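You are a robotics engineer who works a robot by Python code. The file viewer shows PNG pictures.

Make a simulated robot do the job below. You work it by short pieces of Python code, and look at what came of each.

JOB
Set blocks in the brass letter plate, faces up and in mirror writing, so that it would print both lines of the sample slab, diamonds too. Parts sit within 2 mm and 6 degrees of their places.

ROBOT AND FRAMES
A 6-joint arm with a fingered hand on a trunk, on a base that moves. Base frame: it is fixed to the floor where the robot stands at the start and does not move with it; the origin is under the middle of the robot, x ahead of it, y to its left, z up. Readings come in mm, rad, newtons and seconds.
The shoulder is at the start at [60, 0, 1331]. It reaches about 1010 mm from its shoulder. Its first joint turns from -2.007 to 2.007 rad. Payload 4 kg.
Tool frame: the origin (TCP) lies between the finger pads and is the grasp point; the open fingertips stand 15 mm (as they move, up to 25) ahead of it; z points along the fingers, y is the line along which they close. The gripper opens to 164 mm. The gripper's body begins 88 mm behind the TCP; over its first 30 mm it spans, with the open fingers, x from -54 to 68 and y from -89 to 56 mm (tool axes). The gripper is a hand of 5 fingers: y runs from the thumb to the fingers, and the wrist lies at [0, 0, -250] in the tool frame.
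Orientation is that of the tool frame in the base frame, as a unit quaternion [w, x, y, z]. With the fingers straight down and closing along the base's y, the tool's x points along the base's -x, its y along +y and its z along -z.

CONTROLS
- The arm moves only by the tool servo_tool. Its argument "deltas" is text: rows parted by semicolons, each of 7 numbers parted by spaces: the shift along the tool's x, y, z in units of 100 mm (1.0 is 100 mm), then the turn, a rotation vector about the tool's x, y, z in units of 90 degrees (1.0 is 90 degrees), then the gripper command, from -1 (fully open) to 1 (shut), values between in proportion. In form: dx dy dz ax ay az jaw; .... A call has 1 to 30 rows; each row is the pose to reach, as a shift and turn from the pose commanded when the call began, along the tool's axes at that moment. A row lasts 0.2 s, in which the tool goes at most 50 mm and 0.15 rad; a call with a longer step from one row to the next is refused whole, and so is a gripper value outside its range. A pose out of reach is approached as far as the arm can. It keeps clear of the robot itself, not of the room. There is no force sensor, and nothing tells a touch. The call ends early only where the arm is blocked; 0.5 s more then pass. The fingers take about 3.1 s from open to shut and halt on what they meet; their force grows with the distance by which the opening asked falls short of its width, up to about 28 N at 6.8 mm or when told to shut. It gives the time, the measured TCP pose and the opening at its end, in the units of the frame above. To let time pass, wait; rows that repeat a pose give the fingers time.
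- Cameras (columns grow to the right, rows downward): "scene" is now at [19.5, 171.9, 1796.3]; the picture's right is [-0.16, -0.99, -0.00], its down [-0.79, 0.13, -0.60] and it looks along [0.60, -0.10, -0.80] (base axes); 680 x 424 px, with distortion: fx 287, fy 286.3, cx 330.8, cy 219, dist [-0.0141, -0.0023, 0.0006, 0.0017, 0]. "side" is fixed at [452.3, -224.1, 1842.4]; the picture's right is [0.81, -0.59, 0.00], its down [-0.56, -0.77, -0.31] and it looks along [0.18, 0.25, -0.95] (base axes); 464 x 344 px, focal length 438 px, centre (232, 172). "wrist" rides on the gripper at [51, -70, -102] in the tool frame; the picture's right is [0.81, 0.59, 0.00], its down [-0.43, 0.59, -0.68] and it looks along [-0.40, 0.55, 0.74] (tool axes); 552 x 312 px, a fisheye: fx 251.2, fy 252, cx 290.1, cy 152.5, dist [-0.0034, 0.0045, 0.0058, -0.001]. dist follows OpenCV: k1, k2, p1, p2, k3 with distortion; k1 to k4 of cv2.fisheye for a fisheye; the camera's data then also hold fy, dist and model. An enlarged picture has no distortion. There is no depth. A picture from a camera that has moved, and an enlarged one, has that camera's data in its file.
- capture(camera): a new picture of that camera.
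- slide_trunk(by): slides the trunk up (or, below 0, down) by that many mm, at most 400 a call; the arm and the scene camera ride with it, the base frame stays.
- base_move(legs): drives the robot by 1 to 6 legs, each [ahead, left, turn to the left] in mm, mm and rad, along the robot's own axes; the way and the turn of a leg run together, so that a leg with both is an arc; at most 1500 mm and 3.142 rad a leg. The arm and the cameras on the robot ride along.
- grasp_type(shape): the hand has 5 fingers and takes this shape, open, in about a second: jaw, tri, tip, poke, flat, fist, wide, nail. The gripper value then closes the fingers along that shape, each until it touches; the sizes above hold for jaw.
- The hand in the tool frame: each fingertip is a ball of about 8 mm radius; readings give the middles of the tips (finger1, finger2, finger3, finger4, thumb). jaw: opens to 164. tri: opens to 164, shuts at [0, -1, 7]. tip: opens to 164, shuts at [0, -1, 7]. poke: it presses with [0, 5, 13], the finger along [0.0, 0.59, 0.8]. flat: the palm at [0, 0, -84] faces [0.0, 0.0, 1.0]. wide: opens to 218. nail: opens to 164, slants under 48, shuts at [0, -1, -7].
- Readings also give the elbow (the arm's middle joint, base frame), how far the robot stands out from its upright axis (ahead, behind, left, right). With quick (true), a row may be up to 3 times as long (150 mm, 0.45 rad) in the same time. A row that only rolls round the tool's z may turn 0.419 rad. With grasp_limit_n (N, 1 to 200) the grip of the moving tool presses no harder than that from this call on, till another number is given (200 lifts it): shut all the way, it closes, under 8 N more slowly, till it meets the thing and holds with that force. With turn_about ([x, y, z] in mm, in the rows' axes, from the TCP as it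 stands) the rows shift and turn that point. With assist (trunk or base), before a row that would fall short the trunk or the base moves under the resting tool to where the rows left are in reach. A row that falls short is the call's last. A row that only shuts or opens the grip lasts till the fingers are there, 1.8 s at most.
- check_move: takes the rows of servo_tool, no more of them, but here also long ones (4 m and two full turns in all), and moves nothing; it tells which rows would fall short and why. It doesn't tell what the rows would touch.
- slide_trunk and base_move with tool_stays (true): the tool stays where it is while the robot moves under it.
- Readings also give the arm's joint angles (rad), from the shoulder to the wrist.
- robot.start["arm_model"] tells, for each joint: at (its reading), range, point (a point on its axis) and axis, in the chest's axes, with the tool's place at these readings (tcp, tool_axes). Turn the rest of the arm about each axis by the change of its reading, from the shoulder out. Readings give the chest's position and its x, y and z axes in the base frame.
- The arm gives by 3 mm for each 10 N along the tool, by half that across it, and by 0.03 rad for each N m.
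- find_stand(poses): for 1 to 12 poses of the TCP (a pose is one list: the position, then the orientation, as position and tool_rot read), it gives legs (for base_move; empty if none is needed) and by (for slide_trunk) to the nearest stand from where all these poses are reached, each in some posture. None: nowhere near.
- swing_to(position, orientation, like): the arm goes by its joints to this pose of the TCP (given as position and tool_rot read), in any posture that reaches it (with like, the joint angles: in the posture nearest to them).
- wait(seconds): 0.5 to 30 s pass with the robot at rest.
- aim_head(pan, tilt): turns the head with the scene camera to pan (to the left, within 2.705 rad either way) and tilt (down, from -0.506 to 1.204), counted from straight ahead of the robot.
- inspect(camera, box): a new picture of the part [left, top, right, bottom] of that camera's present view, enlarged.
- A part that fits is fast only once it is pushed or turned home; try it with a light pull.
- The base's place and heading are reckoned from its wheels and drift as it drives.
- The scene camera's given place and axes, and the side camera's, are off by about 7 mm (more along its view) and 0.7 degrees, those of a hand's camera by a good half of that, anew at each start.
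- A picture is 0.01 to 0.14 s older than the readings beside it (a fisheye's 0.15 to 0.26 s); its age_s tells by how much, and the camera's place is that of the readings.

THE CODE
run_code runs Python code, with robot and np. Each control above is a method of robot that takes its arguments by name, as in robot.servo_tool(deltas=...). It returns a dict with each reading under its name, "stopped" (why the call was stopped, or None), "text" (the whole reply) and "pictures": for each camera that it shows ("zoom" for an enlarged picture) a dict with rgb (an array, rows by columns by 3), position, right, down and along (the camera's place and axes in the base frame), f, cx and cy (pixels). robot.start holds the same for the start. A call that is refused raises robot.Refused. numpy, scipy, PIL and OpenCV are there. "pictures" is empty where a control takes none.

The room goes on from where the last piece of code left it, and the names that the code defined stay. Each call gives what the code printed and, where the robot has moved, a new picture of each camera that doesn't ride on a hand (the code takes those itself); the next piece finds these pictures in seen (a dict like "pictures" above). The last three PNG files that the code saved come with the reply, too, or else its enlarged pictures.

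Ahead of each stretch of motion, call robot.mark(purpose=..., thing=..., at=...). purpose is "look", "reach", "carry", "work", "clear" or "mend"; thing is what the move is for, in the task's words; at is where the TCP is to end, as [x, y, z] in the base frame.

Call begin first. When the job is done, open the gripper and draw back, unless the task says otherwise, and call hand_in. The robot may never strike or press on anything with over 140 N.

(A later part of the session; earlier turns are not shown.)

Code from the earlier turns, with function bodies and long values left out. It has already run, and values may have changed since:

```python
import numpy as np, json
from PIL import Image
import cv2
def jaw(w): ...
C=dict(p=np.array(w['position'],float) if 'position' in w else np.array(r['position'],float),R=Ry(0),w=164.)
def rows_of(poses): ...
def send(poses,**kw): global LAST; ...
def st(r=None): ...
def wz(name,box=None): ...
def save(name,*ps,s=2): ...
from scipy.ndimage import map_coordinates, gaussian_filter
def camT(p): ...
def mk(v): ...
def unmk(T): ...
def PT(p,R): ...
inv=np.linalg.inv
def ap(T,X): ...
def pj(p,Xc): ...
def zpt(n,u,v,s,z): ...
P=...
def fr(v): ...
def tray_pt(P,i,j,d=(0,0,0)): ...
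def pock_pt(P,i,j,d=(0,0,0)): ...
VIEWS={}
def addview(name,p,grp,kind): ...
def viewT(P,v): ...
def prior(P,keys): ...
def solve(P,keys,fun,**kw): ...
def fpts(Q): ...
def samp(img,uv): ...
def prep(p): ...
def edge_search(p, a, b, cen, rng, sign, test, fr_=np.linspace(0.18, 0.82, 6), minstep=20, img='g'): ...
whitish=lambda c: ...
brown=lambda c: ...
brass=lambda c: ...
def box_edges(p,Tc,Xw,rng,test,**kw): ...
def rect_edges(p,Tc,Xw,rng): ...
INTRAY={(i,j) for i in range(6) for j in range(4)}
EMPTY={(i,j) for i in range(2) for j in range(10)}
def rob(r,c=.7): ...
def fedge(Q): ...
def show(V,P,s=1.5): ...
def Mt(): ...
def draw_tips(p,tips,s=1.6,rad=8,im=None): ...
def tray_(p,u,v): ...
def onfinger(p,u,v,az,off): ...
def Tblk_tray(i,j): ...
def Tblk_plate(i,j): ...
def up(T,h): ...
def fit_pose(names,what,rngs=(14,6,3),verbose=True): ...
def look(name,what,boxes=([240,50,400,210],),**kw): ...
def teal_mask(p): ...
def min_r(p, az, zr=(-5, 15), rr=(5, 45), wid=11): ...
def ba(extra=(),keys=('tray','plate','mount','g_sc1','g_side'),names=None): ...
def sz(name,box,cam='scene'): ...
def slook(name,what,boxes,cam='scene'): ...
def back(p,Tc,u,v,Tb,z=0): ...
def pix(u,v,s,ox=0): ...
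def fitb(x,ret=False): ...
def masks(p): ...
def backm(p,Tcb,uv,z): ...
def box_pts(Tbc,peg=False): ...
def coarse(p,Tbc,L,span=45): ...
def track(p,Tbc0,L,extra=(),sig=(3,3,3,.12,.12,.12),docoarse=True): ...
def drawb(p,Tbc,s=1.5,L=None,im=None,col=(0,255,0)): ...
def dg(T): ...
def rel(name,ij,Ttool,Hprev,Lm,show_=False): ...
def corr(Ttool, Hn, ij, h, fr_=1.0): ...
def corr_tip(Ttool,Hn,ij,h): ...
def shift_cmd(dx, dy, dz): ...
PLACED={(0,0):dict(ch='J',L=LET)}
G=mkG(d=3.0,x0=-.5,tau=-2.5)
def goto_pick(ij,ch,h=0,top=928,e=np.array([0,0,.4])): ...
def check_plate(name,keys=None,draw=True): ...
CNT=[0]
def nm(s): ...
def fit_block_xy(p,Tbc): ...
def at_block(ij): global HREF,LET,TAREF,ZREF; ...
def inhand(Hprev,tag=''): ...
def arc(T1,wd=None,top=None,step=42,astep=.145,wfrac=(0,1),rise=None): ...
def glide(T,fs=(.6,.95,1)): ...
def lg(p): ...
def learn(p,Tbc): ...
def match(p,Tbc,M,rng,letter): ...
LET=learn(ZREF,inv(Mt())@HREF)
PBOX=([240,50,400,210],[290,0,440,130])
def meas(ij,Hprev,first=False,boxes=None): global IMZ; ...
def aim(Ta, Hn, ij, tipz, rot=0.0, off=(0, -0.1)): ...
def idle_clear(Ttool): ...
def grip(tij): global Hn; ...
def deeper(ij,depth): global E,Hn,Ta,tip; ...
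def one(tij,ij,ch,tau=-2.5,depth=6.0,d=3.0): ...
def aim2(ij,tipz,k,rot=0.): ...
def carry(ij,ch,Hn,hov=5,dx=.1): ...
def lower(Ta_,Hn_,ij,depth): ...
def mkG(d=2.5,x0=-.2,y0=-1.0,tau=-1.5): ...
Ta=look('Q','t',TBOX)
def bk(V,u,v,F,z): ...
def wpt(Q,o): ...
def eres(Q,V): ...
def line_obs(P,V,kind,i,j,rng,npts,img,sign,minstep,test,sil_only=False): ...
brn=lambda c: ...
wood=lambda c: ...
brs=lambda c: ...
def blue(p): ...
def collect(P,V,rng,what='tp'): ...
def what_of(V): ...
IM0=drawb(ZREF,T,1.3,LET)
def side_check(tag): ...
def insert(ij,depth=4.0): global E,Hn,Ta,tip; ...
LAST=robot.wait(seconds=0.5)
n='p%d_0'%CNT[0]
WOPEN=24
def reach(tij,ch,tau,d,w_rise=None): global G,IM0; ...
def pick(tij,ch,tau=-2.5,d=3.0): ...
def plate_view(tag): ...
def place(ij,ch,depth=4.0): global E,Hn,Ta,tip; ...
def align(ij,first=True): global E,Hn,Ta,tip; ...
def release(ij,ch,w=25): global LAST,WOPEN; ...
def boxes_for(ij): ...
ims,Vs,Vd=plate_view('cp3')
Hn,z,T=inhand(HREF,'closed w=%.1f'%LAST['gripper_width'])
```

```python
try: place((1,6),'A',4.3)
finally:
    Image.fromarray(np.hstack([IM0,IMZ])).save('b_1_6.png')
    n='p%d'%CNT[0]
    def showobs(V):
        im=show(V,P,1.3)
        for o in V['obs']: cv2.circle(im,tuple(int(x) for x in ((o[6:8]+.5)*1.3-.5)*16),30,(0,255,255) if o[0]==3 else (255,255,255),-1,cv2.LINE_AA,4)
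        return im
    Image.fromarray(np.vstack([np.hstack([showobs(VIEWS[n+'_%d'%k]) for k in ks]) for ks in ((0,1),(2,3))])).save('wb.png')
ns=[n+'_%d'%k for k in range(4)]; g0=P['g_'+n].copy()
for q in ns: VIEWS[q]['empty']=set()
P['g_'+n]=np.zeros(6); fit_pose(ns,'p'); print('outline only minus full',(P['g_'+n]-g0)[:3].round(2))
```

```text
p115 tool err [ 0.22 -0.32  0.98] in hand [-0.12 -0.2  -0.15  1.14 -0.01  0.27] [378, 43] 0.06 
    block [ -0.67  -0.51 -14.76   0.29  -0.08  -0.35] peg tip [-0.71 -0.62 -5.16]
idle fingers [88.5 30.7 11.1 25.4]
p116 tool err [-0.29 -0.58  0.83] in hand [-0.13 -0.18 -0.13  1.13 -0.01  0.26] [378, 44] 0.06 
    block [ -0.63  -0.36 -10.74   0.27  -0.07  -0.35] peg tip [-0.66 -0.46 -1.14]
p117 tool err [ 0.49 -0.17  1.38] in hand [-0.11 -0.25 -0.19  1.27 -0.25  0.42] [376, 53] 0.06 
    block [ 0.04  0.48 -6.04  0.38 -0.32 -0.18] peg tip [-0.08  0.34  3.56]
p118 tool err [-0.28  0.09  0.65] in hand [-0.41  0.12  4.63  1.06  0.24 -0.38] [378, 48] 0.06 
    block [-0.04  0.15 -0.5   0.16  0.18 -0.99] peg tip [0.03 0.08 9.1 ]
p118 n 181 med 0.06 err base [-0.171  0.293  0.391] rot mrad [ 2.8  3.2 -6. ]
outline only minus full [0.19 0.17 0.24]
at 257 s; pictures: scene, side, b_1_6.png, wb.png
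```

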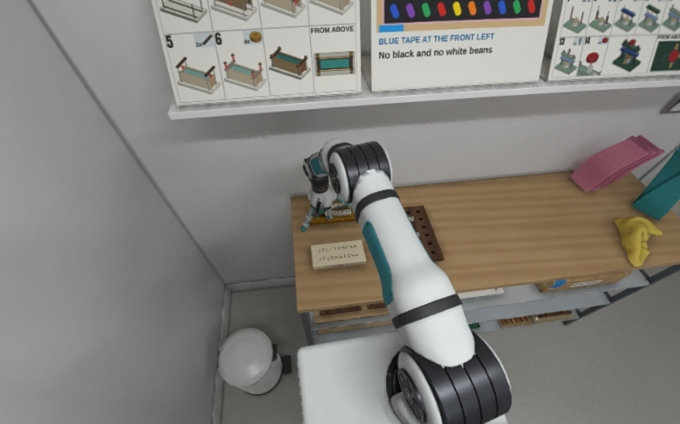

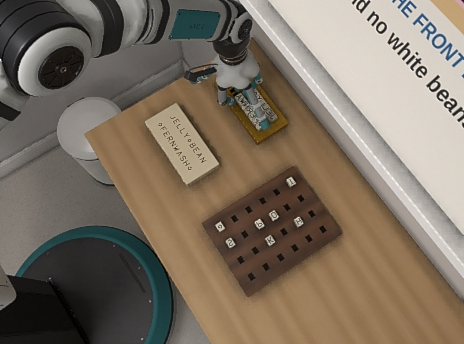

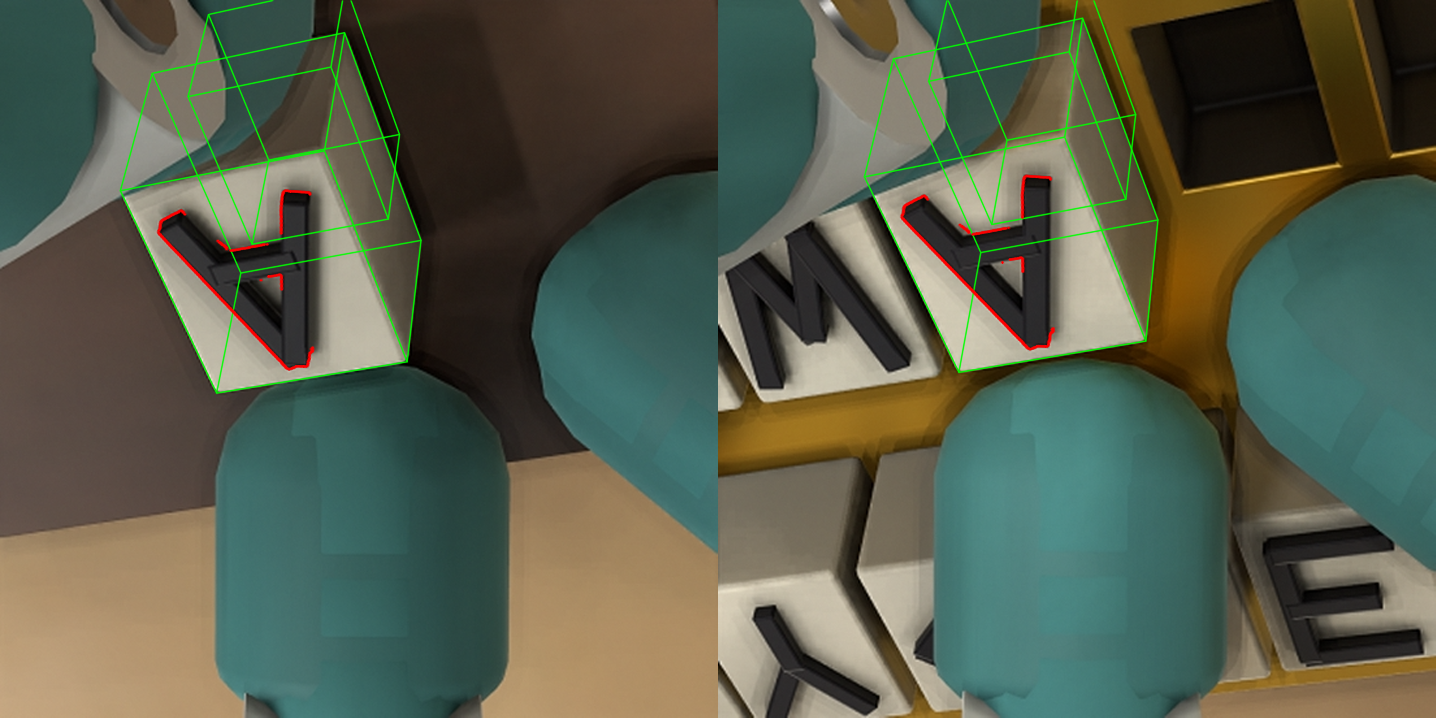

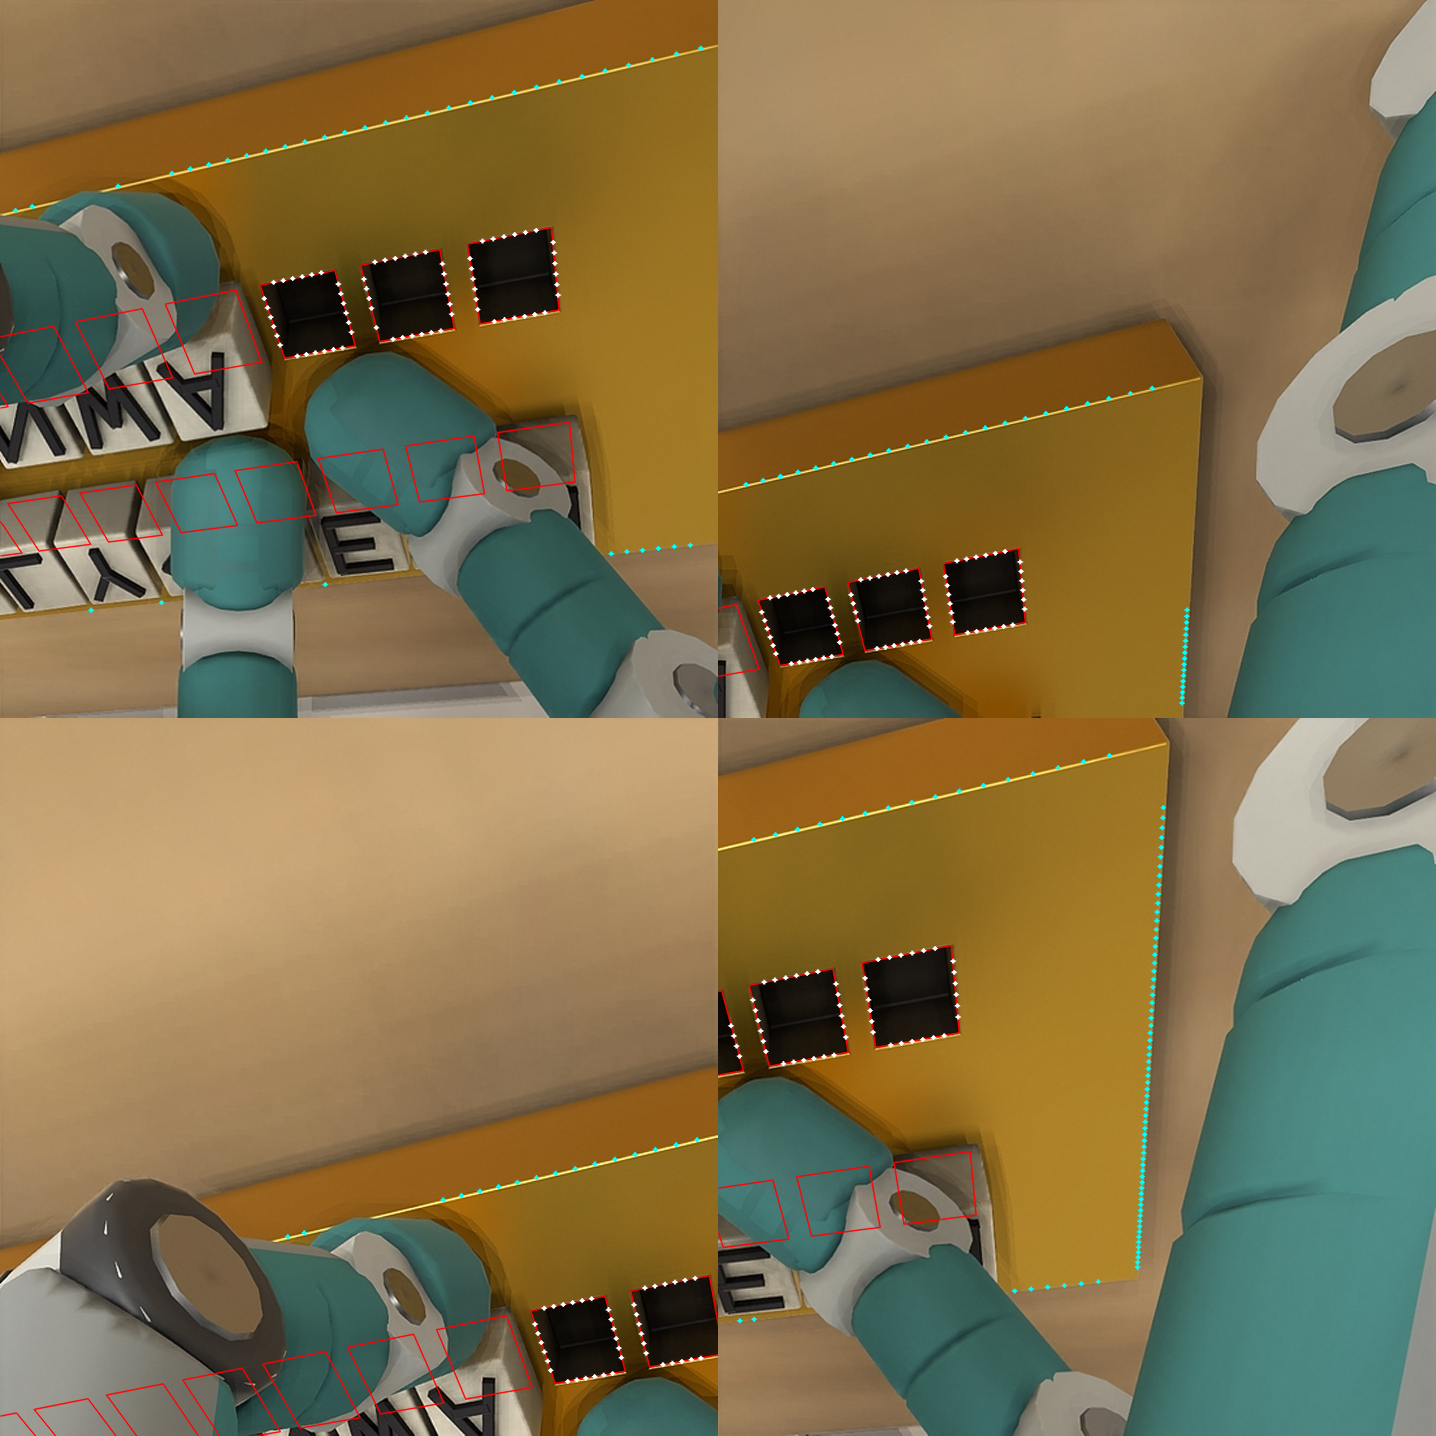

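```python
P['g_'+n]=g0
ETRAY=np.array([.6,-.9,1.3]); EINF=np.array([0,0,.7])
one((5,1),(1,7),'S',tau=-6,d=3.3,depth=4.3)
one((1,2),(1,8),'H',tau=-6,d=3.3,depth=4.3); st()
n='p%d'%CNT[0]
Image.fromarray(np.vstack([np.hstack([showobs(VIEWS[n+'_%d'%k]) for k in ks]) for ks in ((0,1),(2,3))])).save('wb.png')
```

```text
===== S (5, 1) -> (1, 7)
t119 tool err [-0.11 -0.64  1.76] block off its place [-0.02 -0.11  0.    0.   -0.   -0.05] block vs plan [ 0.73  0.11  0.49  0.09  0.23 -0.2 ] letter pts 298
closed w=18.7 in hand [ 0.74  0.08 -0.7   1.04  0.5  -0.93] [257, 21] 0.05
p121 tool err [ 0.14 -0.08  0.62] in hand [ 0.38 -0.32  0.04  0.75  0.07 -0.03] [232, 31] 0.06 
    block [  0.05  -0.39 -14.11  -0.26   0.02  -0.76] peg tip [ 0.06 -0.29 -4.51]
idle fingers [93.9 36.7 11.4 25.7]
p122 tool err [-0.2   0.33  1.63] in hand [ 0.37 -0.32  0.04  0.76  0.06 -0.02] [235, 34] 0.06 
    block [  0.32  -0.45 -11.54  -0.26   0.01  -0.72] peg tip [ 0.33 -0.35 -1.94]
p123 tool err [0.1  0.17 2.62] in hand [ 0.37 -0.31  0.06  0.85  0.01  0.01] [235, 44] 0.06 
    block [ 0.04 -0.01 -6.83 -0.16 -0.06 -0.68] peg tip [0.01 0.05 2.77]
p124 tool err [-0.22  0.24  0.88] in hand [ 0.42 -0.39  4.27  1.3   0.2   0.32] [269, 55] 0.06 
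    block [ 0.14 -0.34 -0.88  0.31  0.1  -0.36] peg tip [ 0.18 -0.46  8.72]
===== H (1, 2) -> (1, 8)
t125 tool err [ 0.91 -1.14  2.42] block off its place [-0.13 -0.19  0.    0.    0.    0.06] block vs plan [-0.47 -0.41  1.1  -0.15 -0.2   0.14] letter pts 337
closed w=19.7 in hand [ 0.53  0.31 -0.74  0.66  0.   -0.15] [313, 38] 0.07
p127 tool err [-0.05  0.15  0.85] in hand [ 0.32  0.11  0.15  1.74 -0.4   0.71] [241, 24] 0.08 
    block [  0.31  -0.23 -14.22   0.76  -0.34  -0.37] peg tip [ 0.18 -0.52 -4.62]
idle fingers [100.   47.2  10.8  25.1]
p128 tool err [0.08 0.1  0.65] in hand [ 0.31  0.12  0.17  1.73 -0.4   0.7 ] [241, 24] 0.07 
    block [  0.19   0.28 -10.5    0.77  -0.38  -0.33] peg tip [ 0.05 -0.02 -0.91]
p129 tool err [ 0.04 -0.54  0.7 ] in hand [0.31 0.1  0.14 1.76 0.58 0.74] [245, 30] 0.08 
    block [-0.44  0.22 -5.34  0.76  0.6  -0.29] peg tip [-0.21 -0.08  4.26]
p130 tool err [ 0.03 -0.32  0.36] in hand [ 0.72  0.17  4.61  1.26 -0.11 -0.09] [255, 57] 0.06 
    block [ 0.16  0.32 -0.56  0.21 -0.33 -0.99] peg tip [0.03 0.24 9.04]
t 283.4 pos [764.7, 196.3, 902.0] cmd [765.295 195.969 900.796] rot err mrad [6.386 3.379 4.859] w 24.9 
 tips [[106.0, -34.6, -6.1], [10.2, 15.3, 4.9], [-10.9, 15.8, 5.6], [-105.9, -33.9, -5.1], [0.1, -20.4, 6.0]] 
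 j [-0.197, 1.251, 0.0, 1.084, -0.147, 0.815, 0.012]
at 283 s; pictures: scene, side, b_1_7.png, b_1_8.png, wb.png
```

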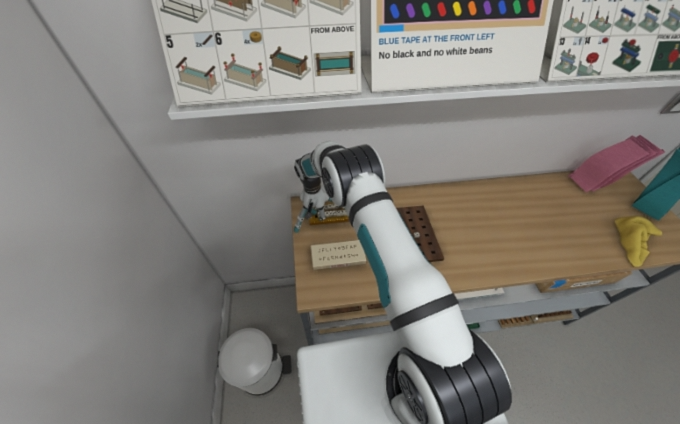

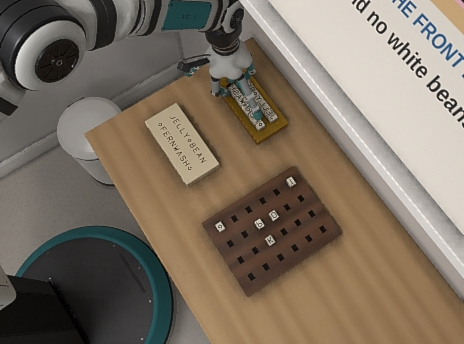

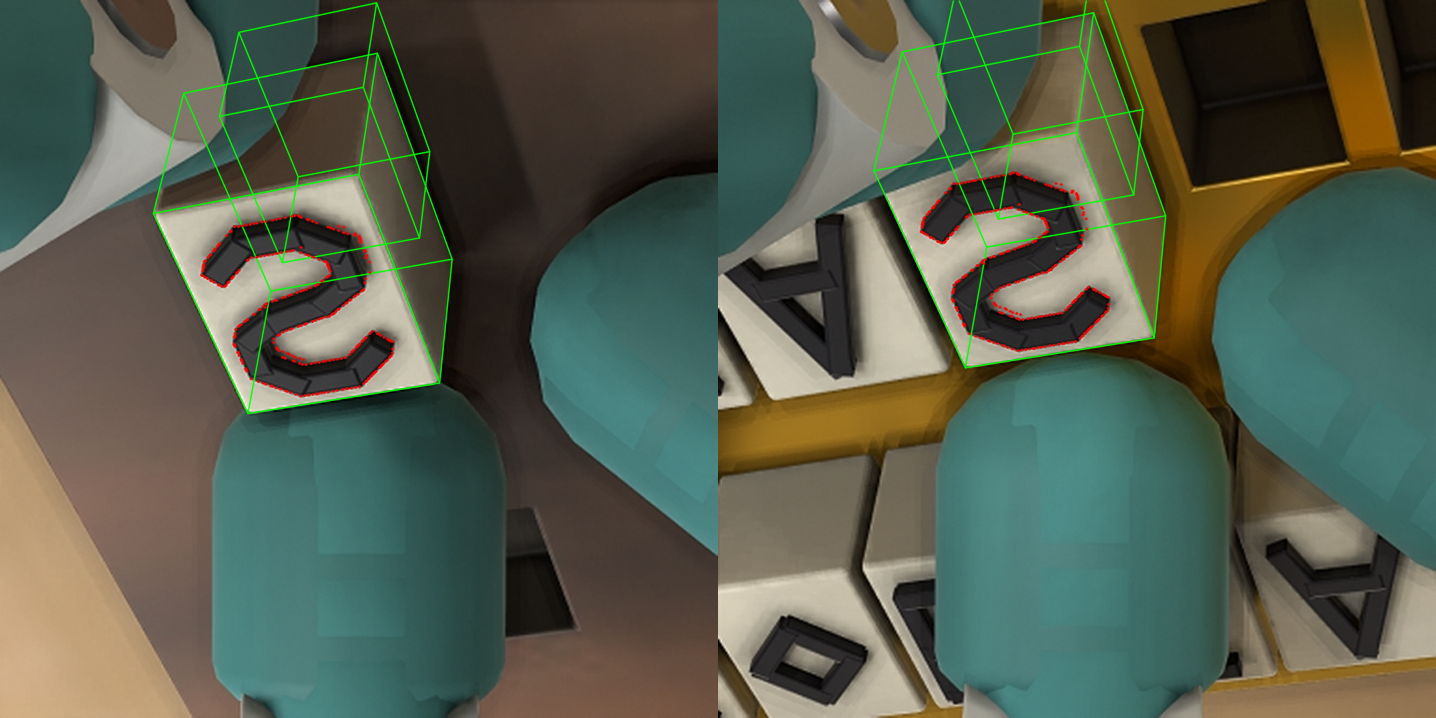

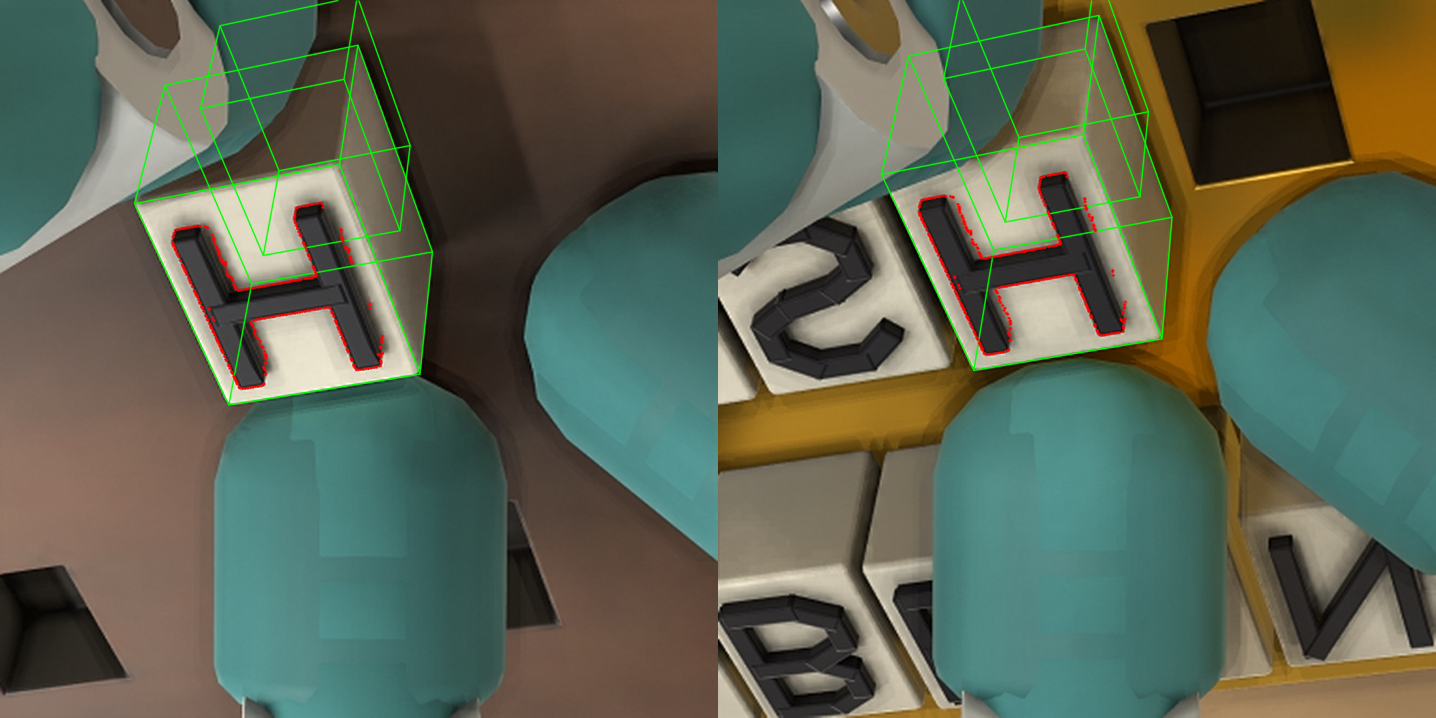

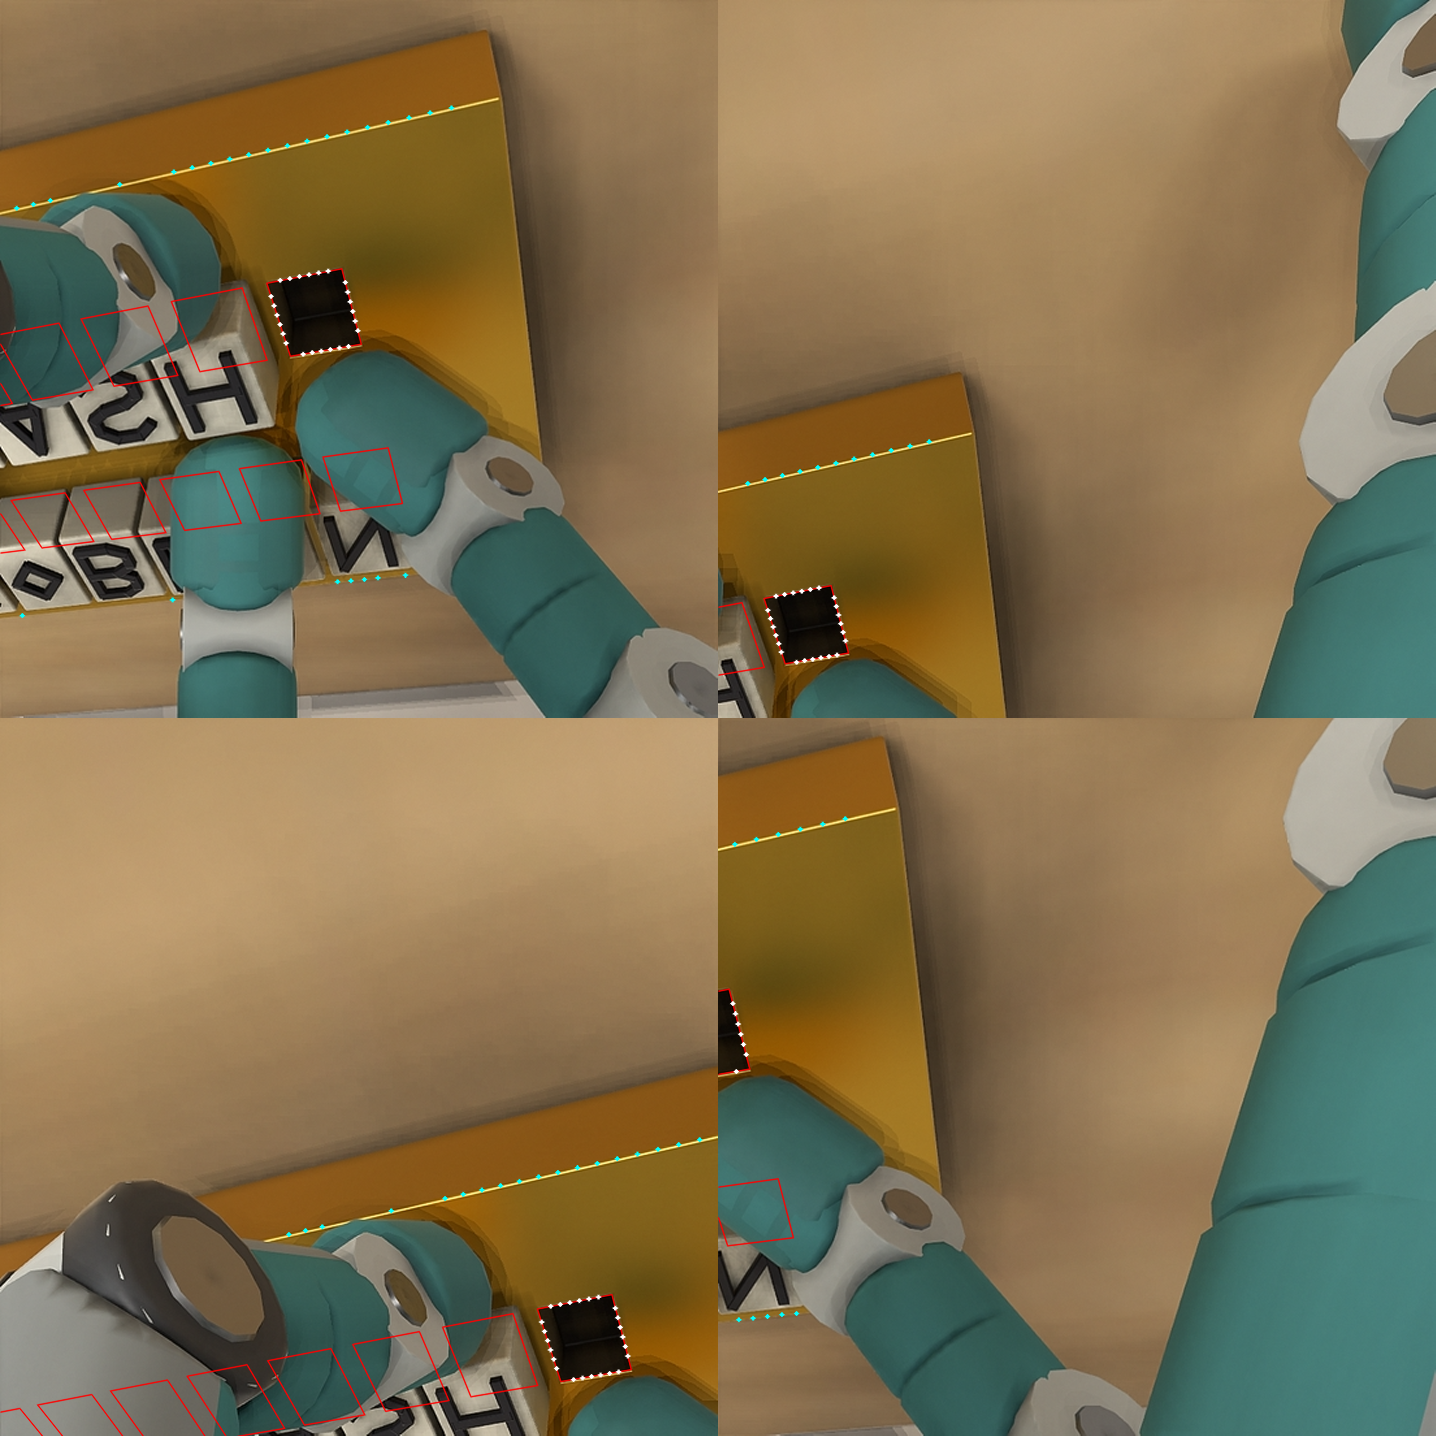

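```python
P['pt']=np.array([18.])
wpt0=wpt
def wpt(Q,o):
    X=wpt0(Q,o); k=o[:,:1]
    if (k==5).any(): X=np.where(k==5,ap(fr(Q['plate']),o[:,3:6]*[*Q['po'][:2],Q['pt'][0]]+[*Q['po'][2:],0]),X)
    return X
def ratio(p):
    if 'rb' not in p:
        f=p['rgb'].astype(np.float32); p['rb']=gaussian_filter(100*(f[...,2]+4)/(f[...,0]+8),.8)
    return p['rb']
def sil_obs(P,V,rng):
    p=masks(V['p']); Tc=viewT(P,V); Ti=inv(Tc); c=ap(inv(fr(P['plate'])),Tc[:3,3]); out=[]; H_,W_=p['g'].shape
    dims=np.array([*P['po'][:2],P['pt'][0]]); lo=np.array([-.5,-.5,-1]);hi=np.array([.5,.5,0]); Rp=fr(P['plate'])[:3,:3]
    for ax in range(3):
        a,b=[k for k in range(3) if k!=ax]
        for sa in(-1,1):
            for sb in(-1,1):
                q=lo.copy(); q[a]=hi[a] if sa>0 else lo[a]; q[b]=hi[b] if sb>0 else lo[b]
                if ((c[a]-q[a]*dims[a])*sa>0)==((c[b]-q[b]*dims[b])*sb>0): continue
                N=int(dims[ax]/1.5); o=np.tile(np.r_[5,0,0,q],(N,1)); o[:,3+ax]=lo[ax]+np.linspace(1.5/dims[ax],1-1.5/dims[ax],N)
                X=wpt(P,o); nw=np.zeros(3);nw[a]=sa;nw[b]=sb;nw=Rp@nw; tw=Rp[:,ax]
                Xc=ap(Ti,X); uv=pj(p,Xc); ok=(Xc[:,2]>20)&(uv>rng+8).all(1)&(uv<np.array([W_,H_])-rng-8).all(1)
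                if not ok.any(): continue
                X,uv,o=X[ok],uv[ok],o[ok]
                t=pj(p,ap(Ti,X+.1*tw))-uv;t/=np.linalg.norm(t,axis=1,keepdims=True); n=np.c_[t[:,1],-t[:,0]]; n*=np.sign(((pj(p,ap(Ti,X+.1*nw))-uv)*n).sum(1))[:,None]
                s=np.arange(-rng-2,rng+2.01,.25); pr=np.mean([samp(ratio(p),uv[:,None]+k*t[:,None]+s[None,:,None]*n[:,None]) for k in(-2,-1,0,1,2)],0)
                d=pr[:,8:]-pr[:,:-8]; ss=s[4:-4]; k=d.argmax(1); m=d[np.arange(len(k)),k]
                w=np.clip(d-.5*m[:,None],0,None)*(abs(np.arange(len(ss))[None]-k[:,None])<=4); e=uv+n*((w@ss)/(w.sum(1)+1e-9))[:,None]
                ri,ro=samp(ratio(p),e-3*n),samp(ratio(p),e+4*n)
                ok=(m>12)&(k>2)&(k<len(ss)-3)&(ri<36)&(ro>45)&(ro<75)&(samp(p['teal'].astype(np.float32),e+3*n)<.3)
                out+=list(np.c_[o,e,n][ok])
    return out
collect1=collect
def collect(P,V,rng,what='tp'):
    collect1(P,V,rng,what)
    if 'p' in what and V['kind']=='wrist': V['obs']=np.array(list(V['obs'])+sil_obs(P,V,rng)).reshape(-1,10)
    return len(V['obs'])
gs=['p124','p130','p128','p122','p118']
Vs=[V for V in VIEWS.values() if V['grp'] in gs]
for V in Vs:
    if V['grp']=='p118': V['empty']={(1,7),(1,8),(1,9)}
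for rng in (10,4,3):
    for V in Vs: collect(P,V,rng,'p')
    solve(P,['pt'],lambda Q:np.concatenate([rob(eres(Q,V),2.) for V in Vs]))
print(P['pt'])
for g in gs:
    ns=[q for q in VIEWS if VIEWS[q]['grp']==g]; ga=P['g_'+g].copy()
    fit_pose(ns,'p',verbose=False); gb=P['g_'+g].copy()
    for q in ns: VIEWS[q]['e0']=VIEWS[q]['empty'];VIEWS[q]['empty']=set()
    P['g_'+g]=np.zeros(6); fit_pose(ns,'p',verbose=False); print(g,'new full - old',(gb-ga)[:3].round(2),'outline only - old',(P['g_'+g]-ga)[:3].round(2))
    for q in ns: VIEWS[q]['empty']=VIEWS[q]['e0']
def showobs(V):
    im=show(V,P,1.3)
    for o in V['obs']: cv2.circle(im,tuple(int(x) for x in ((o[6:8]+.5)*1.3-.5)*16),30,{3:(0,255,255),5:(255,0,255)}.get(int(o[0]),(255,255,255)),-1,cv2.LINE_AA,4)
    return im
Image.fromarray(np.hstack([showobs(VIEWS['p130_%d'%k]) for k in (0,3)])).save('wb.png')
```

```text
[19.735]
p124 new full - old [-0.04  0.05  0.15] outline only - old [-0.05  0.04  0.16]
p130 new full - old [-0.1  -0.04 -0.  ] outline only - old [-0.12 -0.08 -0.07]
p128 new full - old [-0.05  0.02  0.11] outline only - old [-0.08 -0.03  0.01]
p122 new full - old [-0.02  0.04  0.13] outline only - old [-0.02  0.04  0.12]
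p118 new full - old [0.   0.03 0.05] outline only - old [0.03 0.03 0.06]
at 283 s; pictures: wb.png
```

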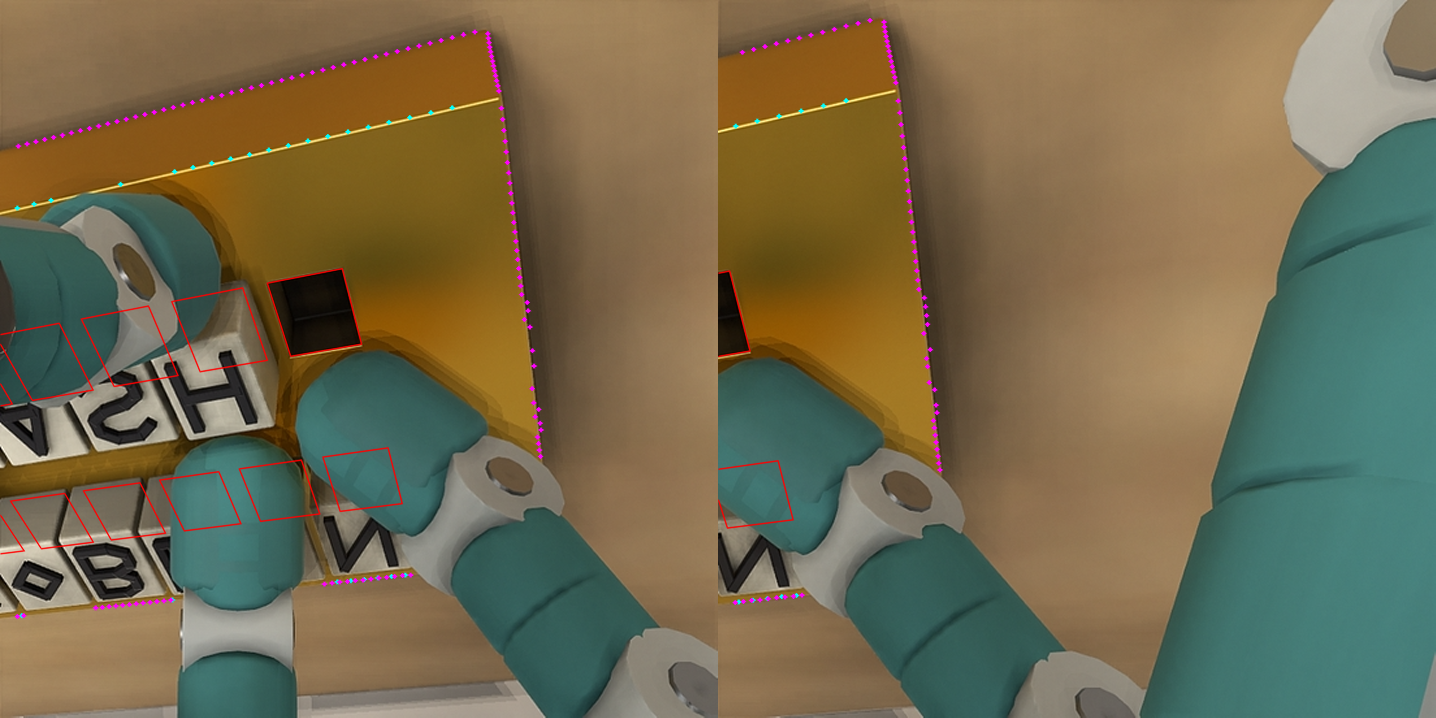

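```python
reach((5,0),'diamond',-6,3.3)
T,inf=track(ZREF,inv(Mt())@HREF,PLACED[(0,5)]['L']); print('by the earlier diamond model',dg(G@Mt()@T),inf['n'],inf['med'])
if np.linalg.norm((Mt()@T)[:3,3]-HREF[:3,3])>.6: LET=PLACED[(0,5)]['L']; HREF=Mt()@T; print('using the earlier model')
grip((5,0))
ij=(1,9); r=carry(ij,'diamond',Hn,hov=5.5)
Ta,Hn,E,tip=meas(ij,Hn,True,boxes=boxes_for(ij))
n='p%d'%CNT[0]; Image.fromarray(np.hstack([showobs(VIEWS[n+'_0']),IMZ])).save('wb.png'); Image.fromarray(IM0).save('wa.png')
```

```text
t131 tool err [ 0.72 -0.54  2.43] block off its place [-0.05 -0.08 -0.   -0.   -0.   -0.04] block vs plan [-0.13  0.27  1.16  0.26  0.24  0.01] letter pts 315
by the earlier diamond model [-0.21  0.46  1.38  0.22  0.09 -0.01] [287, 33] 0.04
closed w=19.3 in hand [ 1.05 -0.33 -0.83  0.37 -0.97 -0.02] [277, 20] 0.06
p133 tool err [ 0.8   2.73 -0.28] in hand [ 0.93 -0.99  0.19  2.63 -0.67  0.1 ] [269, 29] 0.06 
    block [  3.3   -0.38 -13.02   1.53  -0.72  -0.58] peg tip [ 3.02 -0.96 -3.43]
at 294 s; pictures: scene, side, wb.png, wa.png
```

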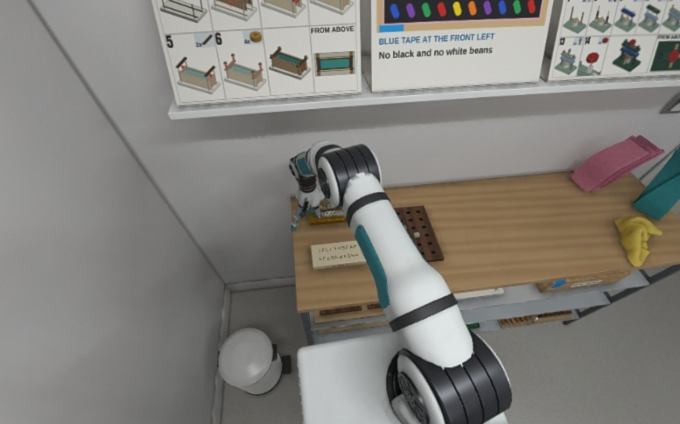

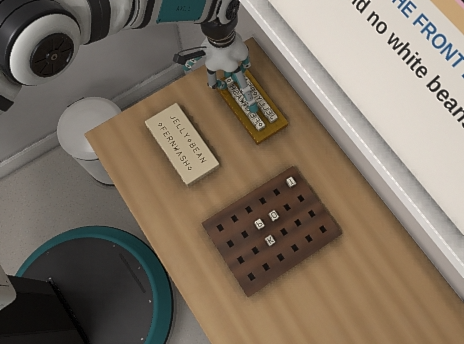

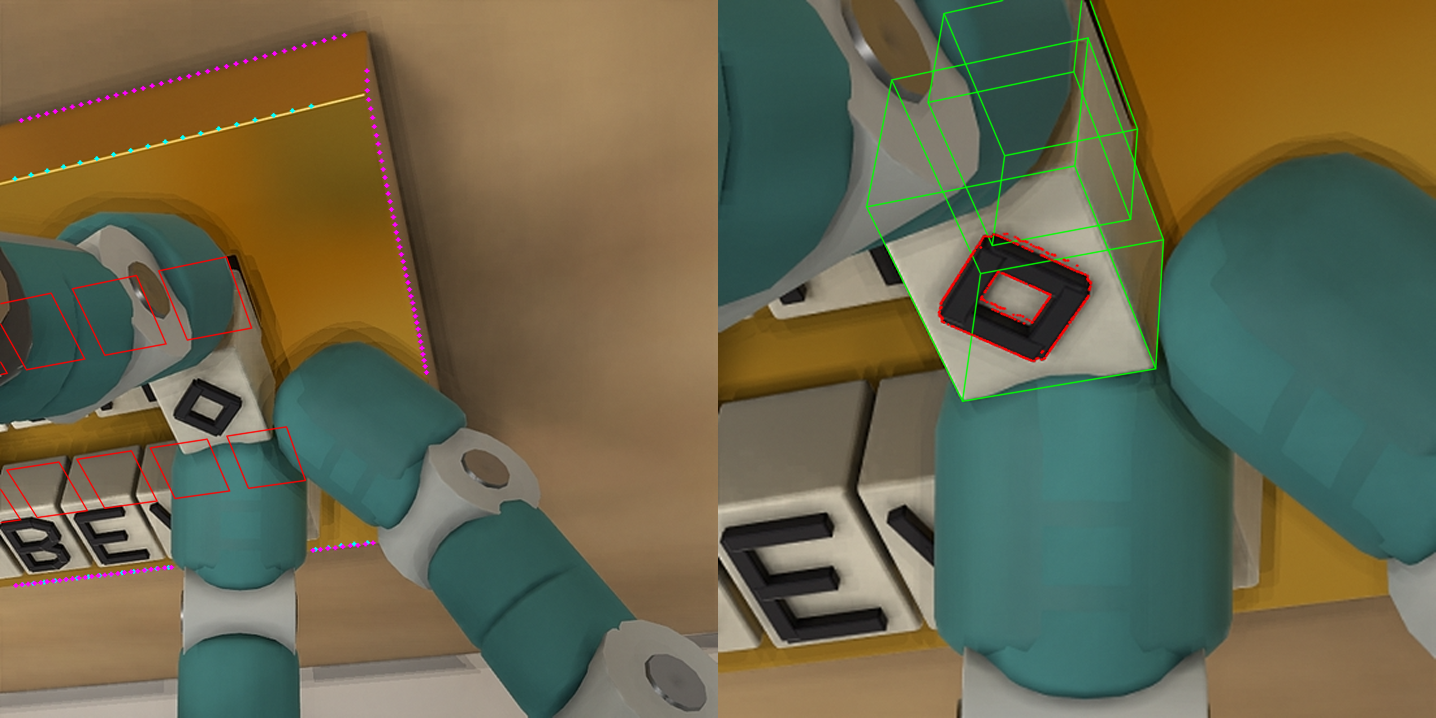

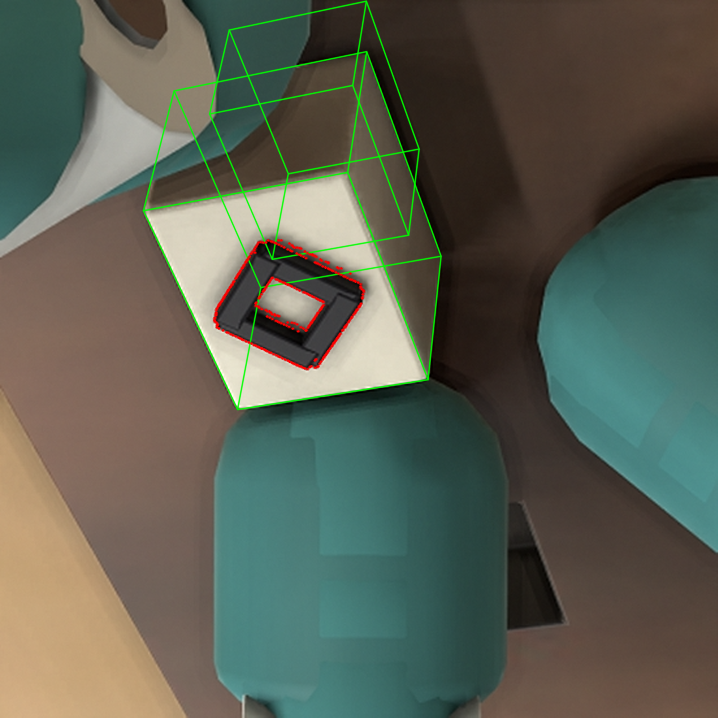

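```python
def sil_obs(P,V,rng):
    p=masks(V['p']); Tc=viewT(P,V); Ti=inv(Tc); out=[]; H_,W_=p['g'].shape
    dims=np.array([*P['po'][:2],P['pt'][0]]); Rp=fr(P['plate'])[:3,:3]
    for ax,q,nw in [(1,[-.5,-.5,-1],[-1,0,-1]),(1,[.5,-.5,0],[1,0,1]),(0,[-.5,.5,0],[0,1,0])]:
        N=int(dims[ax]/1.5); o=np.tile(np.r_[5,0,0,q].astype(float),(N,1)); o[:,3+ax]=-.5+np.linspace(1.5/dims[ax],1-1.5/dims[ax],N)
        X=wpt(P,o); nw=Rp@np.array(nw,float); tw=Rp[:,ax]
        Xc=ap(Ti,X); uv=pj(p,Xc); ok=(Xc[:,2]>20)&(uv>rng+8).all(1)&(uv<np.array([W_,H_])-rng-8).all(1)
        if not ok.any(): continue
        X,uv,o=X[ok],uv[ok],o[ok]
        t=pj(p,ap(Ti,X+.1*tw))-uv;t/=np.linalg.norm(t,axis=1,keepdims=True); n=np.c_[t[:,1],-t[:,0]]; n*=np.sign(((pj(p,ap(Ti,X+.1*nw))-uv)*n).sum(1))[:,None]
        s=np.arange(-rng-2,rng+2.01,.25); pr=np.mean([samp(ratio(p),uv[:,None]+k*t[:,None]+s[None,:,None]*n[:,None]) for k in(-2,-1,0,1,2)],0)
        d=pr[:,8:]-pr[:,:-8]; ss=s[4:-4]; k=d.argmax(1); m=d[np.arange(len(k)),k]
        w=np.clip(d-.5*m[:,None],0,None)*(abs(np.arange(len(ss))[None]-k[:,None])<=4); e=uv+n*((w@ss)/(w.sum(1)+1e-9))[:,None]
        ri,ro=samp(ratio(p),e-3*n),samp(ratio(p),e+4*n)
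        ok=(m>10)&(k>2)&(k<len(ss)-3)&(ri<36)&(ro>40)&(ro<75)&(samp(p['teal'].astype(np.float32),e+3*n)<.3)
        out+=list(np.c_[o,e,n][ok])
    return out
def boxes_for(ij): return PBOX+([190,0,340,130],[275,55,365,145])
Ta,Hn,E,tip=meas(ij,Hn,True,boxes=boxes_for(ij))
n='p%d'%CNT[0]; Image.fromarray(np.hstack([showobs(VIEWS[n+'_0']),showobs(VIEWS[n+'_3'])])).save('wb.png'); save('wa',VIEWS[n+'_3']['p'],s=1.6); st()
```

```text
p134 tool err [ 0.75  0.96 -0.46] in hand [ 0.93 -0.98  0.2   2.63 -0.67  0.09] [268, 29] 0.06 
    block [  1.53  -0.34 -12.84   1.46  -0.75  -0.59] peg tip [ 1.24 -0.9  -3.25]
t 294.3 pos [765.4, 212.3, 911.4] cmd [765.879 210.393 909.519] rot err mrad [ 1.039 -3.744  0.314] w 18.0 
 tips [[100.0, -32.8, -0.9], [7.7, 11.3, 5.3], [-8.8, 12.8, 7.3], [-100.7, -33.6, -0.6], [-0.5, -16.2, 6.2]] 
 j [-0.22, 1.243, 0.0, 1.075, -0.147, 0.833, 0.037]
at 294 s; pictures: wb.png, wa.png
```

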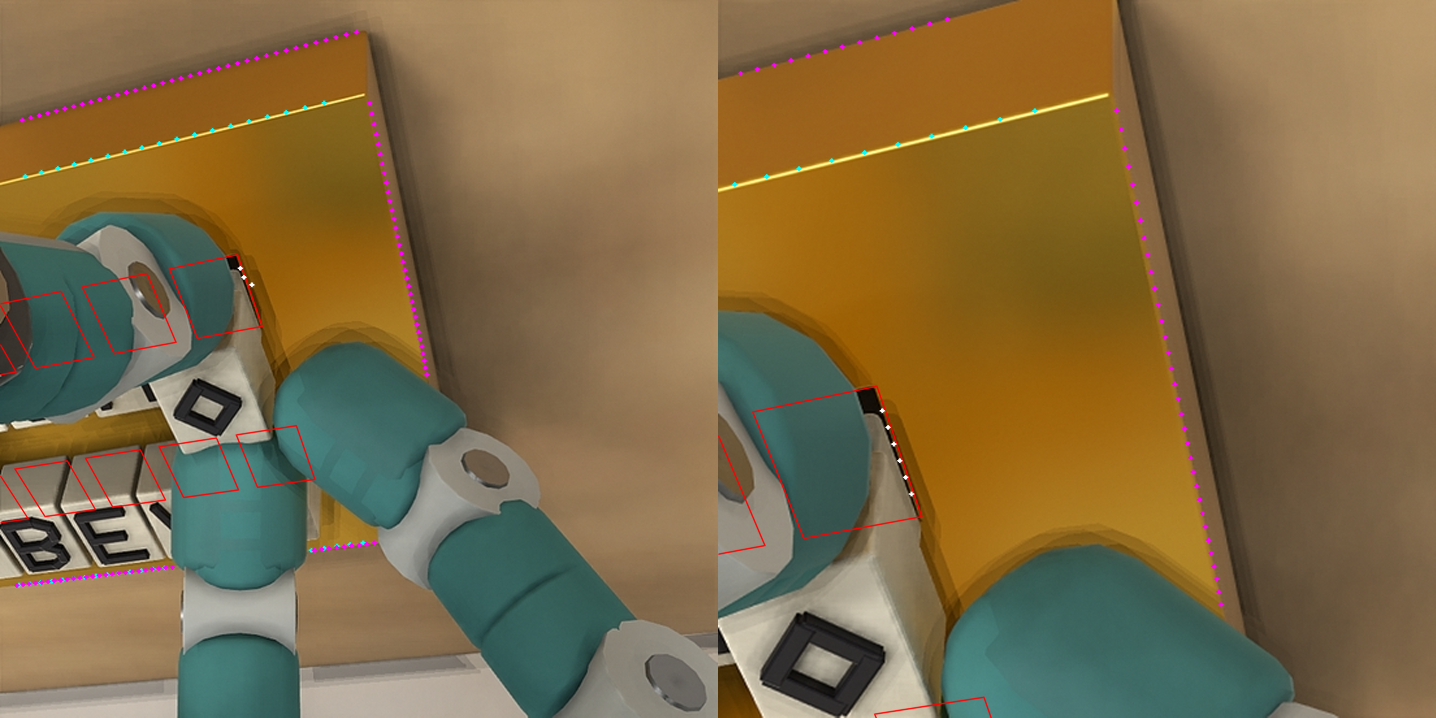

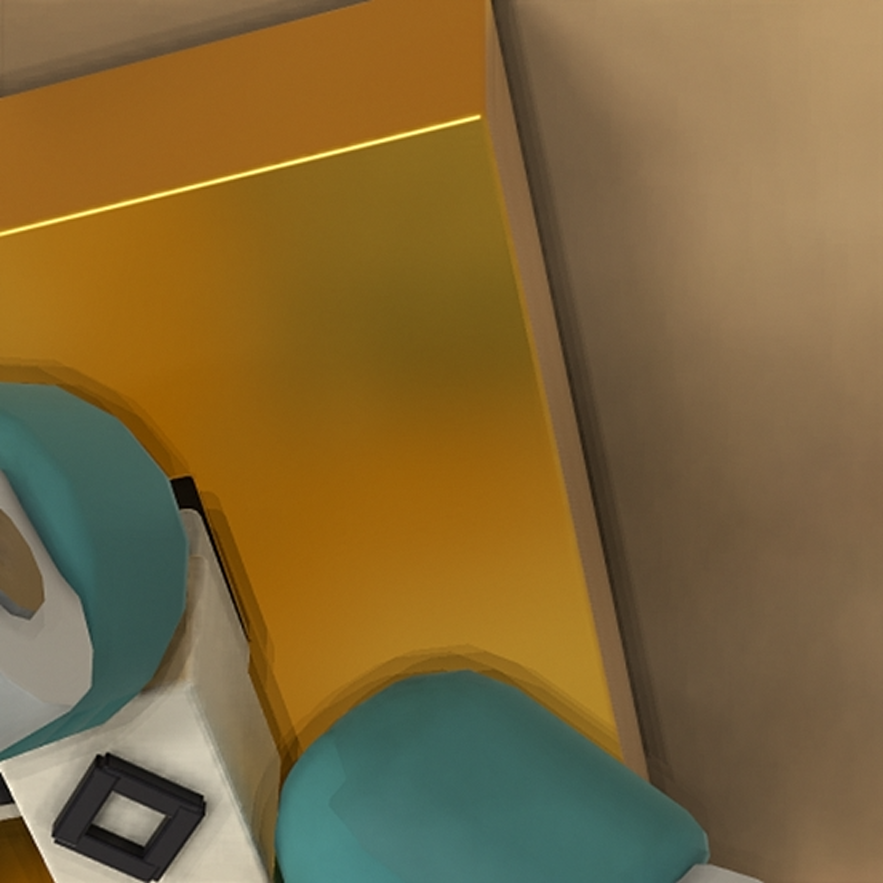

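```python
try:
    align(ij); insert(ij,4.3); release(ij,'diamond')
finally:
    n='p%d'%CNT[0]; Image.fromarray(np.hstack([showobs(VIEWS[n+'_0']),IMZ])).save('wb.png'); st()
```

```text
p135 tool err [-0.75  0.59  0.99] in hand [ 0.93 -0.98  0.21  2.64 -0.67  0.09] [269, 34] 0.06 
    block [  0.65  -0.45 -11.1    1.48  -0.75  -0.59] peg tip [ 0.36 -1.01 -1.51]
p136 tool err [-0.51  0.07  0.53] in hand [ 0.83 -1.45  0.45 -0.13 -0.62 -0.91] [270, 31] 0.06 
    block [-0.04 -0.12 -9.82 -1.31 -0.68 -1.61] peg tip [-0.29  0.38 -0.23]
p137 tool err [-0.21 -0.53  1.07] in hand [ 0.72 -1.31  0.87  0.45 -0.14 -0.24] [268, 43] 0.06 
    block [-0.41 -0.44 -5.31 -0.67 -0.09 -0.97] peg tip [-0.44 -0.18  4.29]
p138 tool err [-0.37 -0.63  0.51] in hand [ 1.18 -1.17  4.78  1.34 -0.    0.96] [268, 56] 0.07 
    block [-0.03 -0.37 -0.84  0.16  0.19  0.15] peg tip [ 0.05 -0.43  8.76]
t 298.4 pos [766.3, 210.6, 903.5] cmd [766.964 210.145 901.147] rot err mrad [ 0.64  -1.104 -2.637] w 24.6 
 tips [[110.2, -36.2, -8.5], [12.0, 15.4, 5.9], [-11.9, 16.7, 6.5], [-105.3, -35.6, -4.9], [-0.3, -21.2, 6.8]] 
 j [-0.218, 1.262, 0.0, 1.061, -0.147, 0.829, 0.037]
at 298 s; pictures: scene, side, wb.png
```

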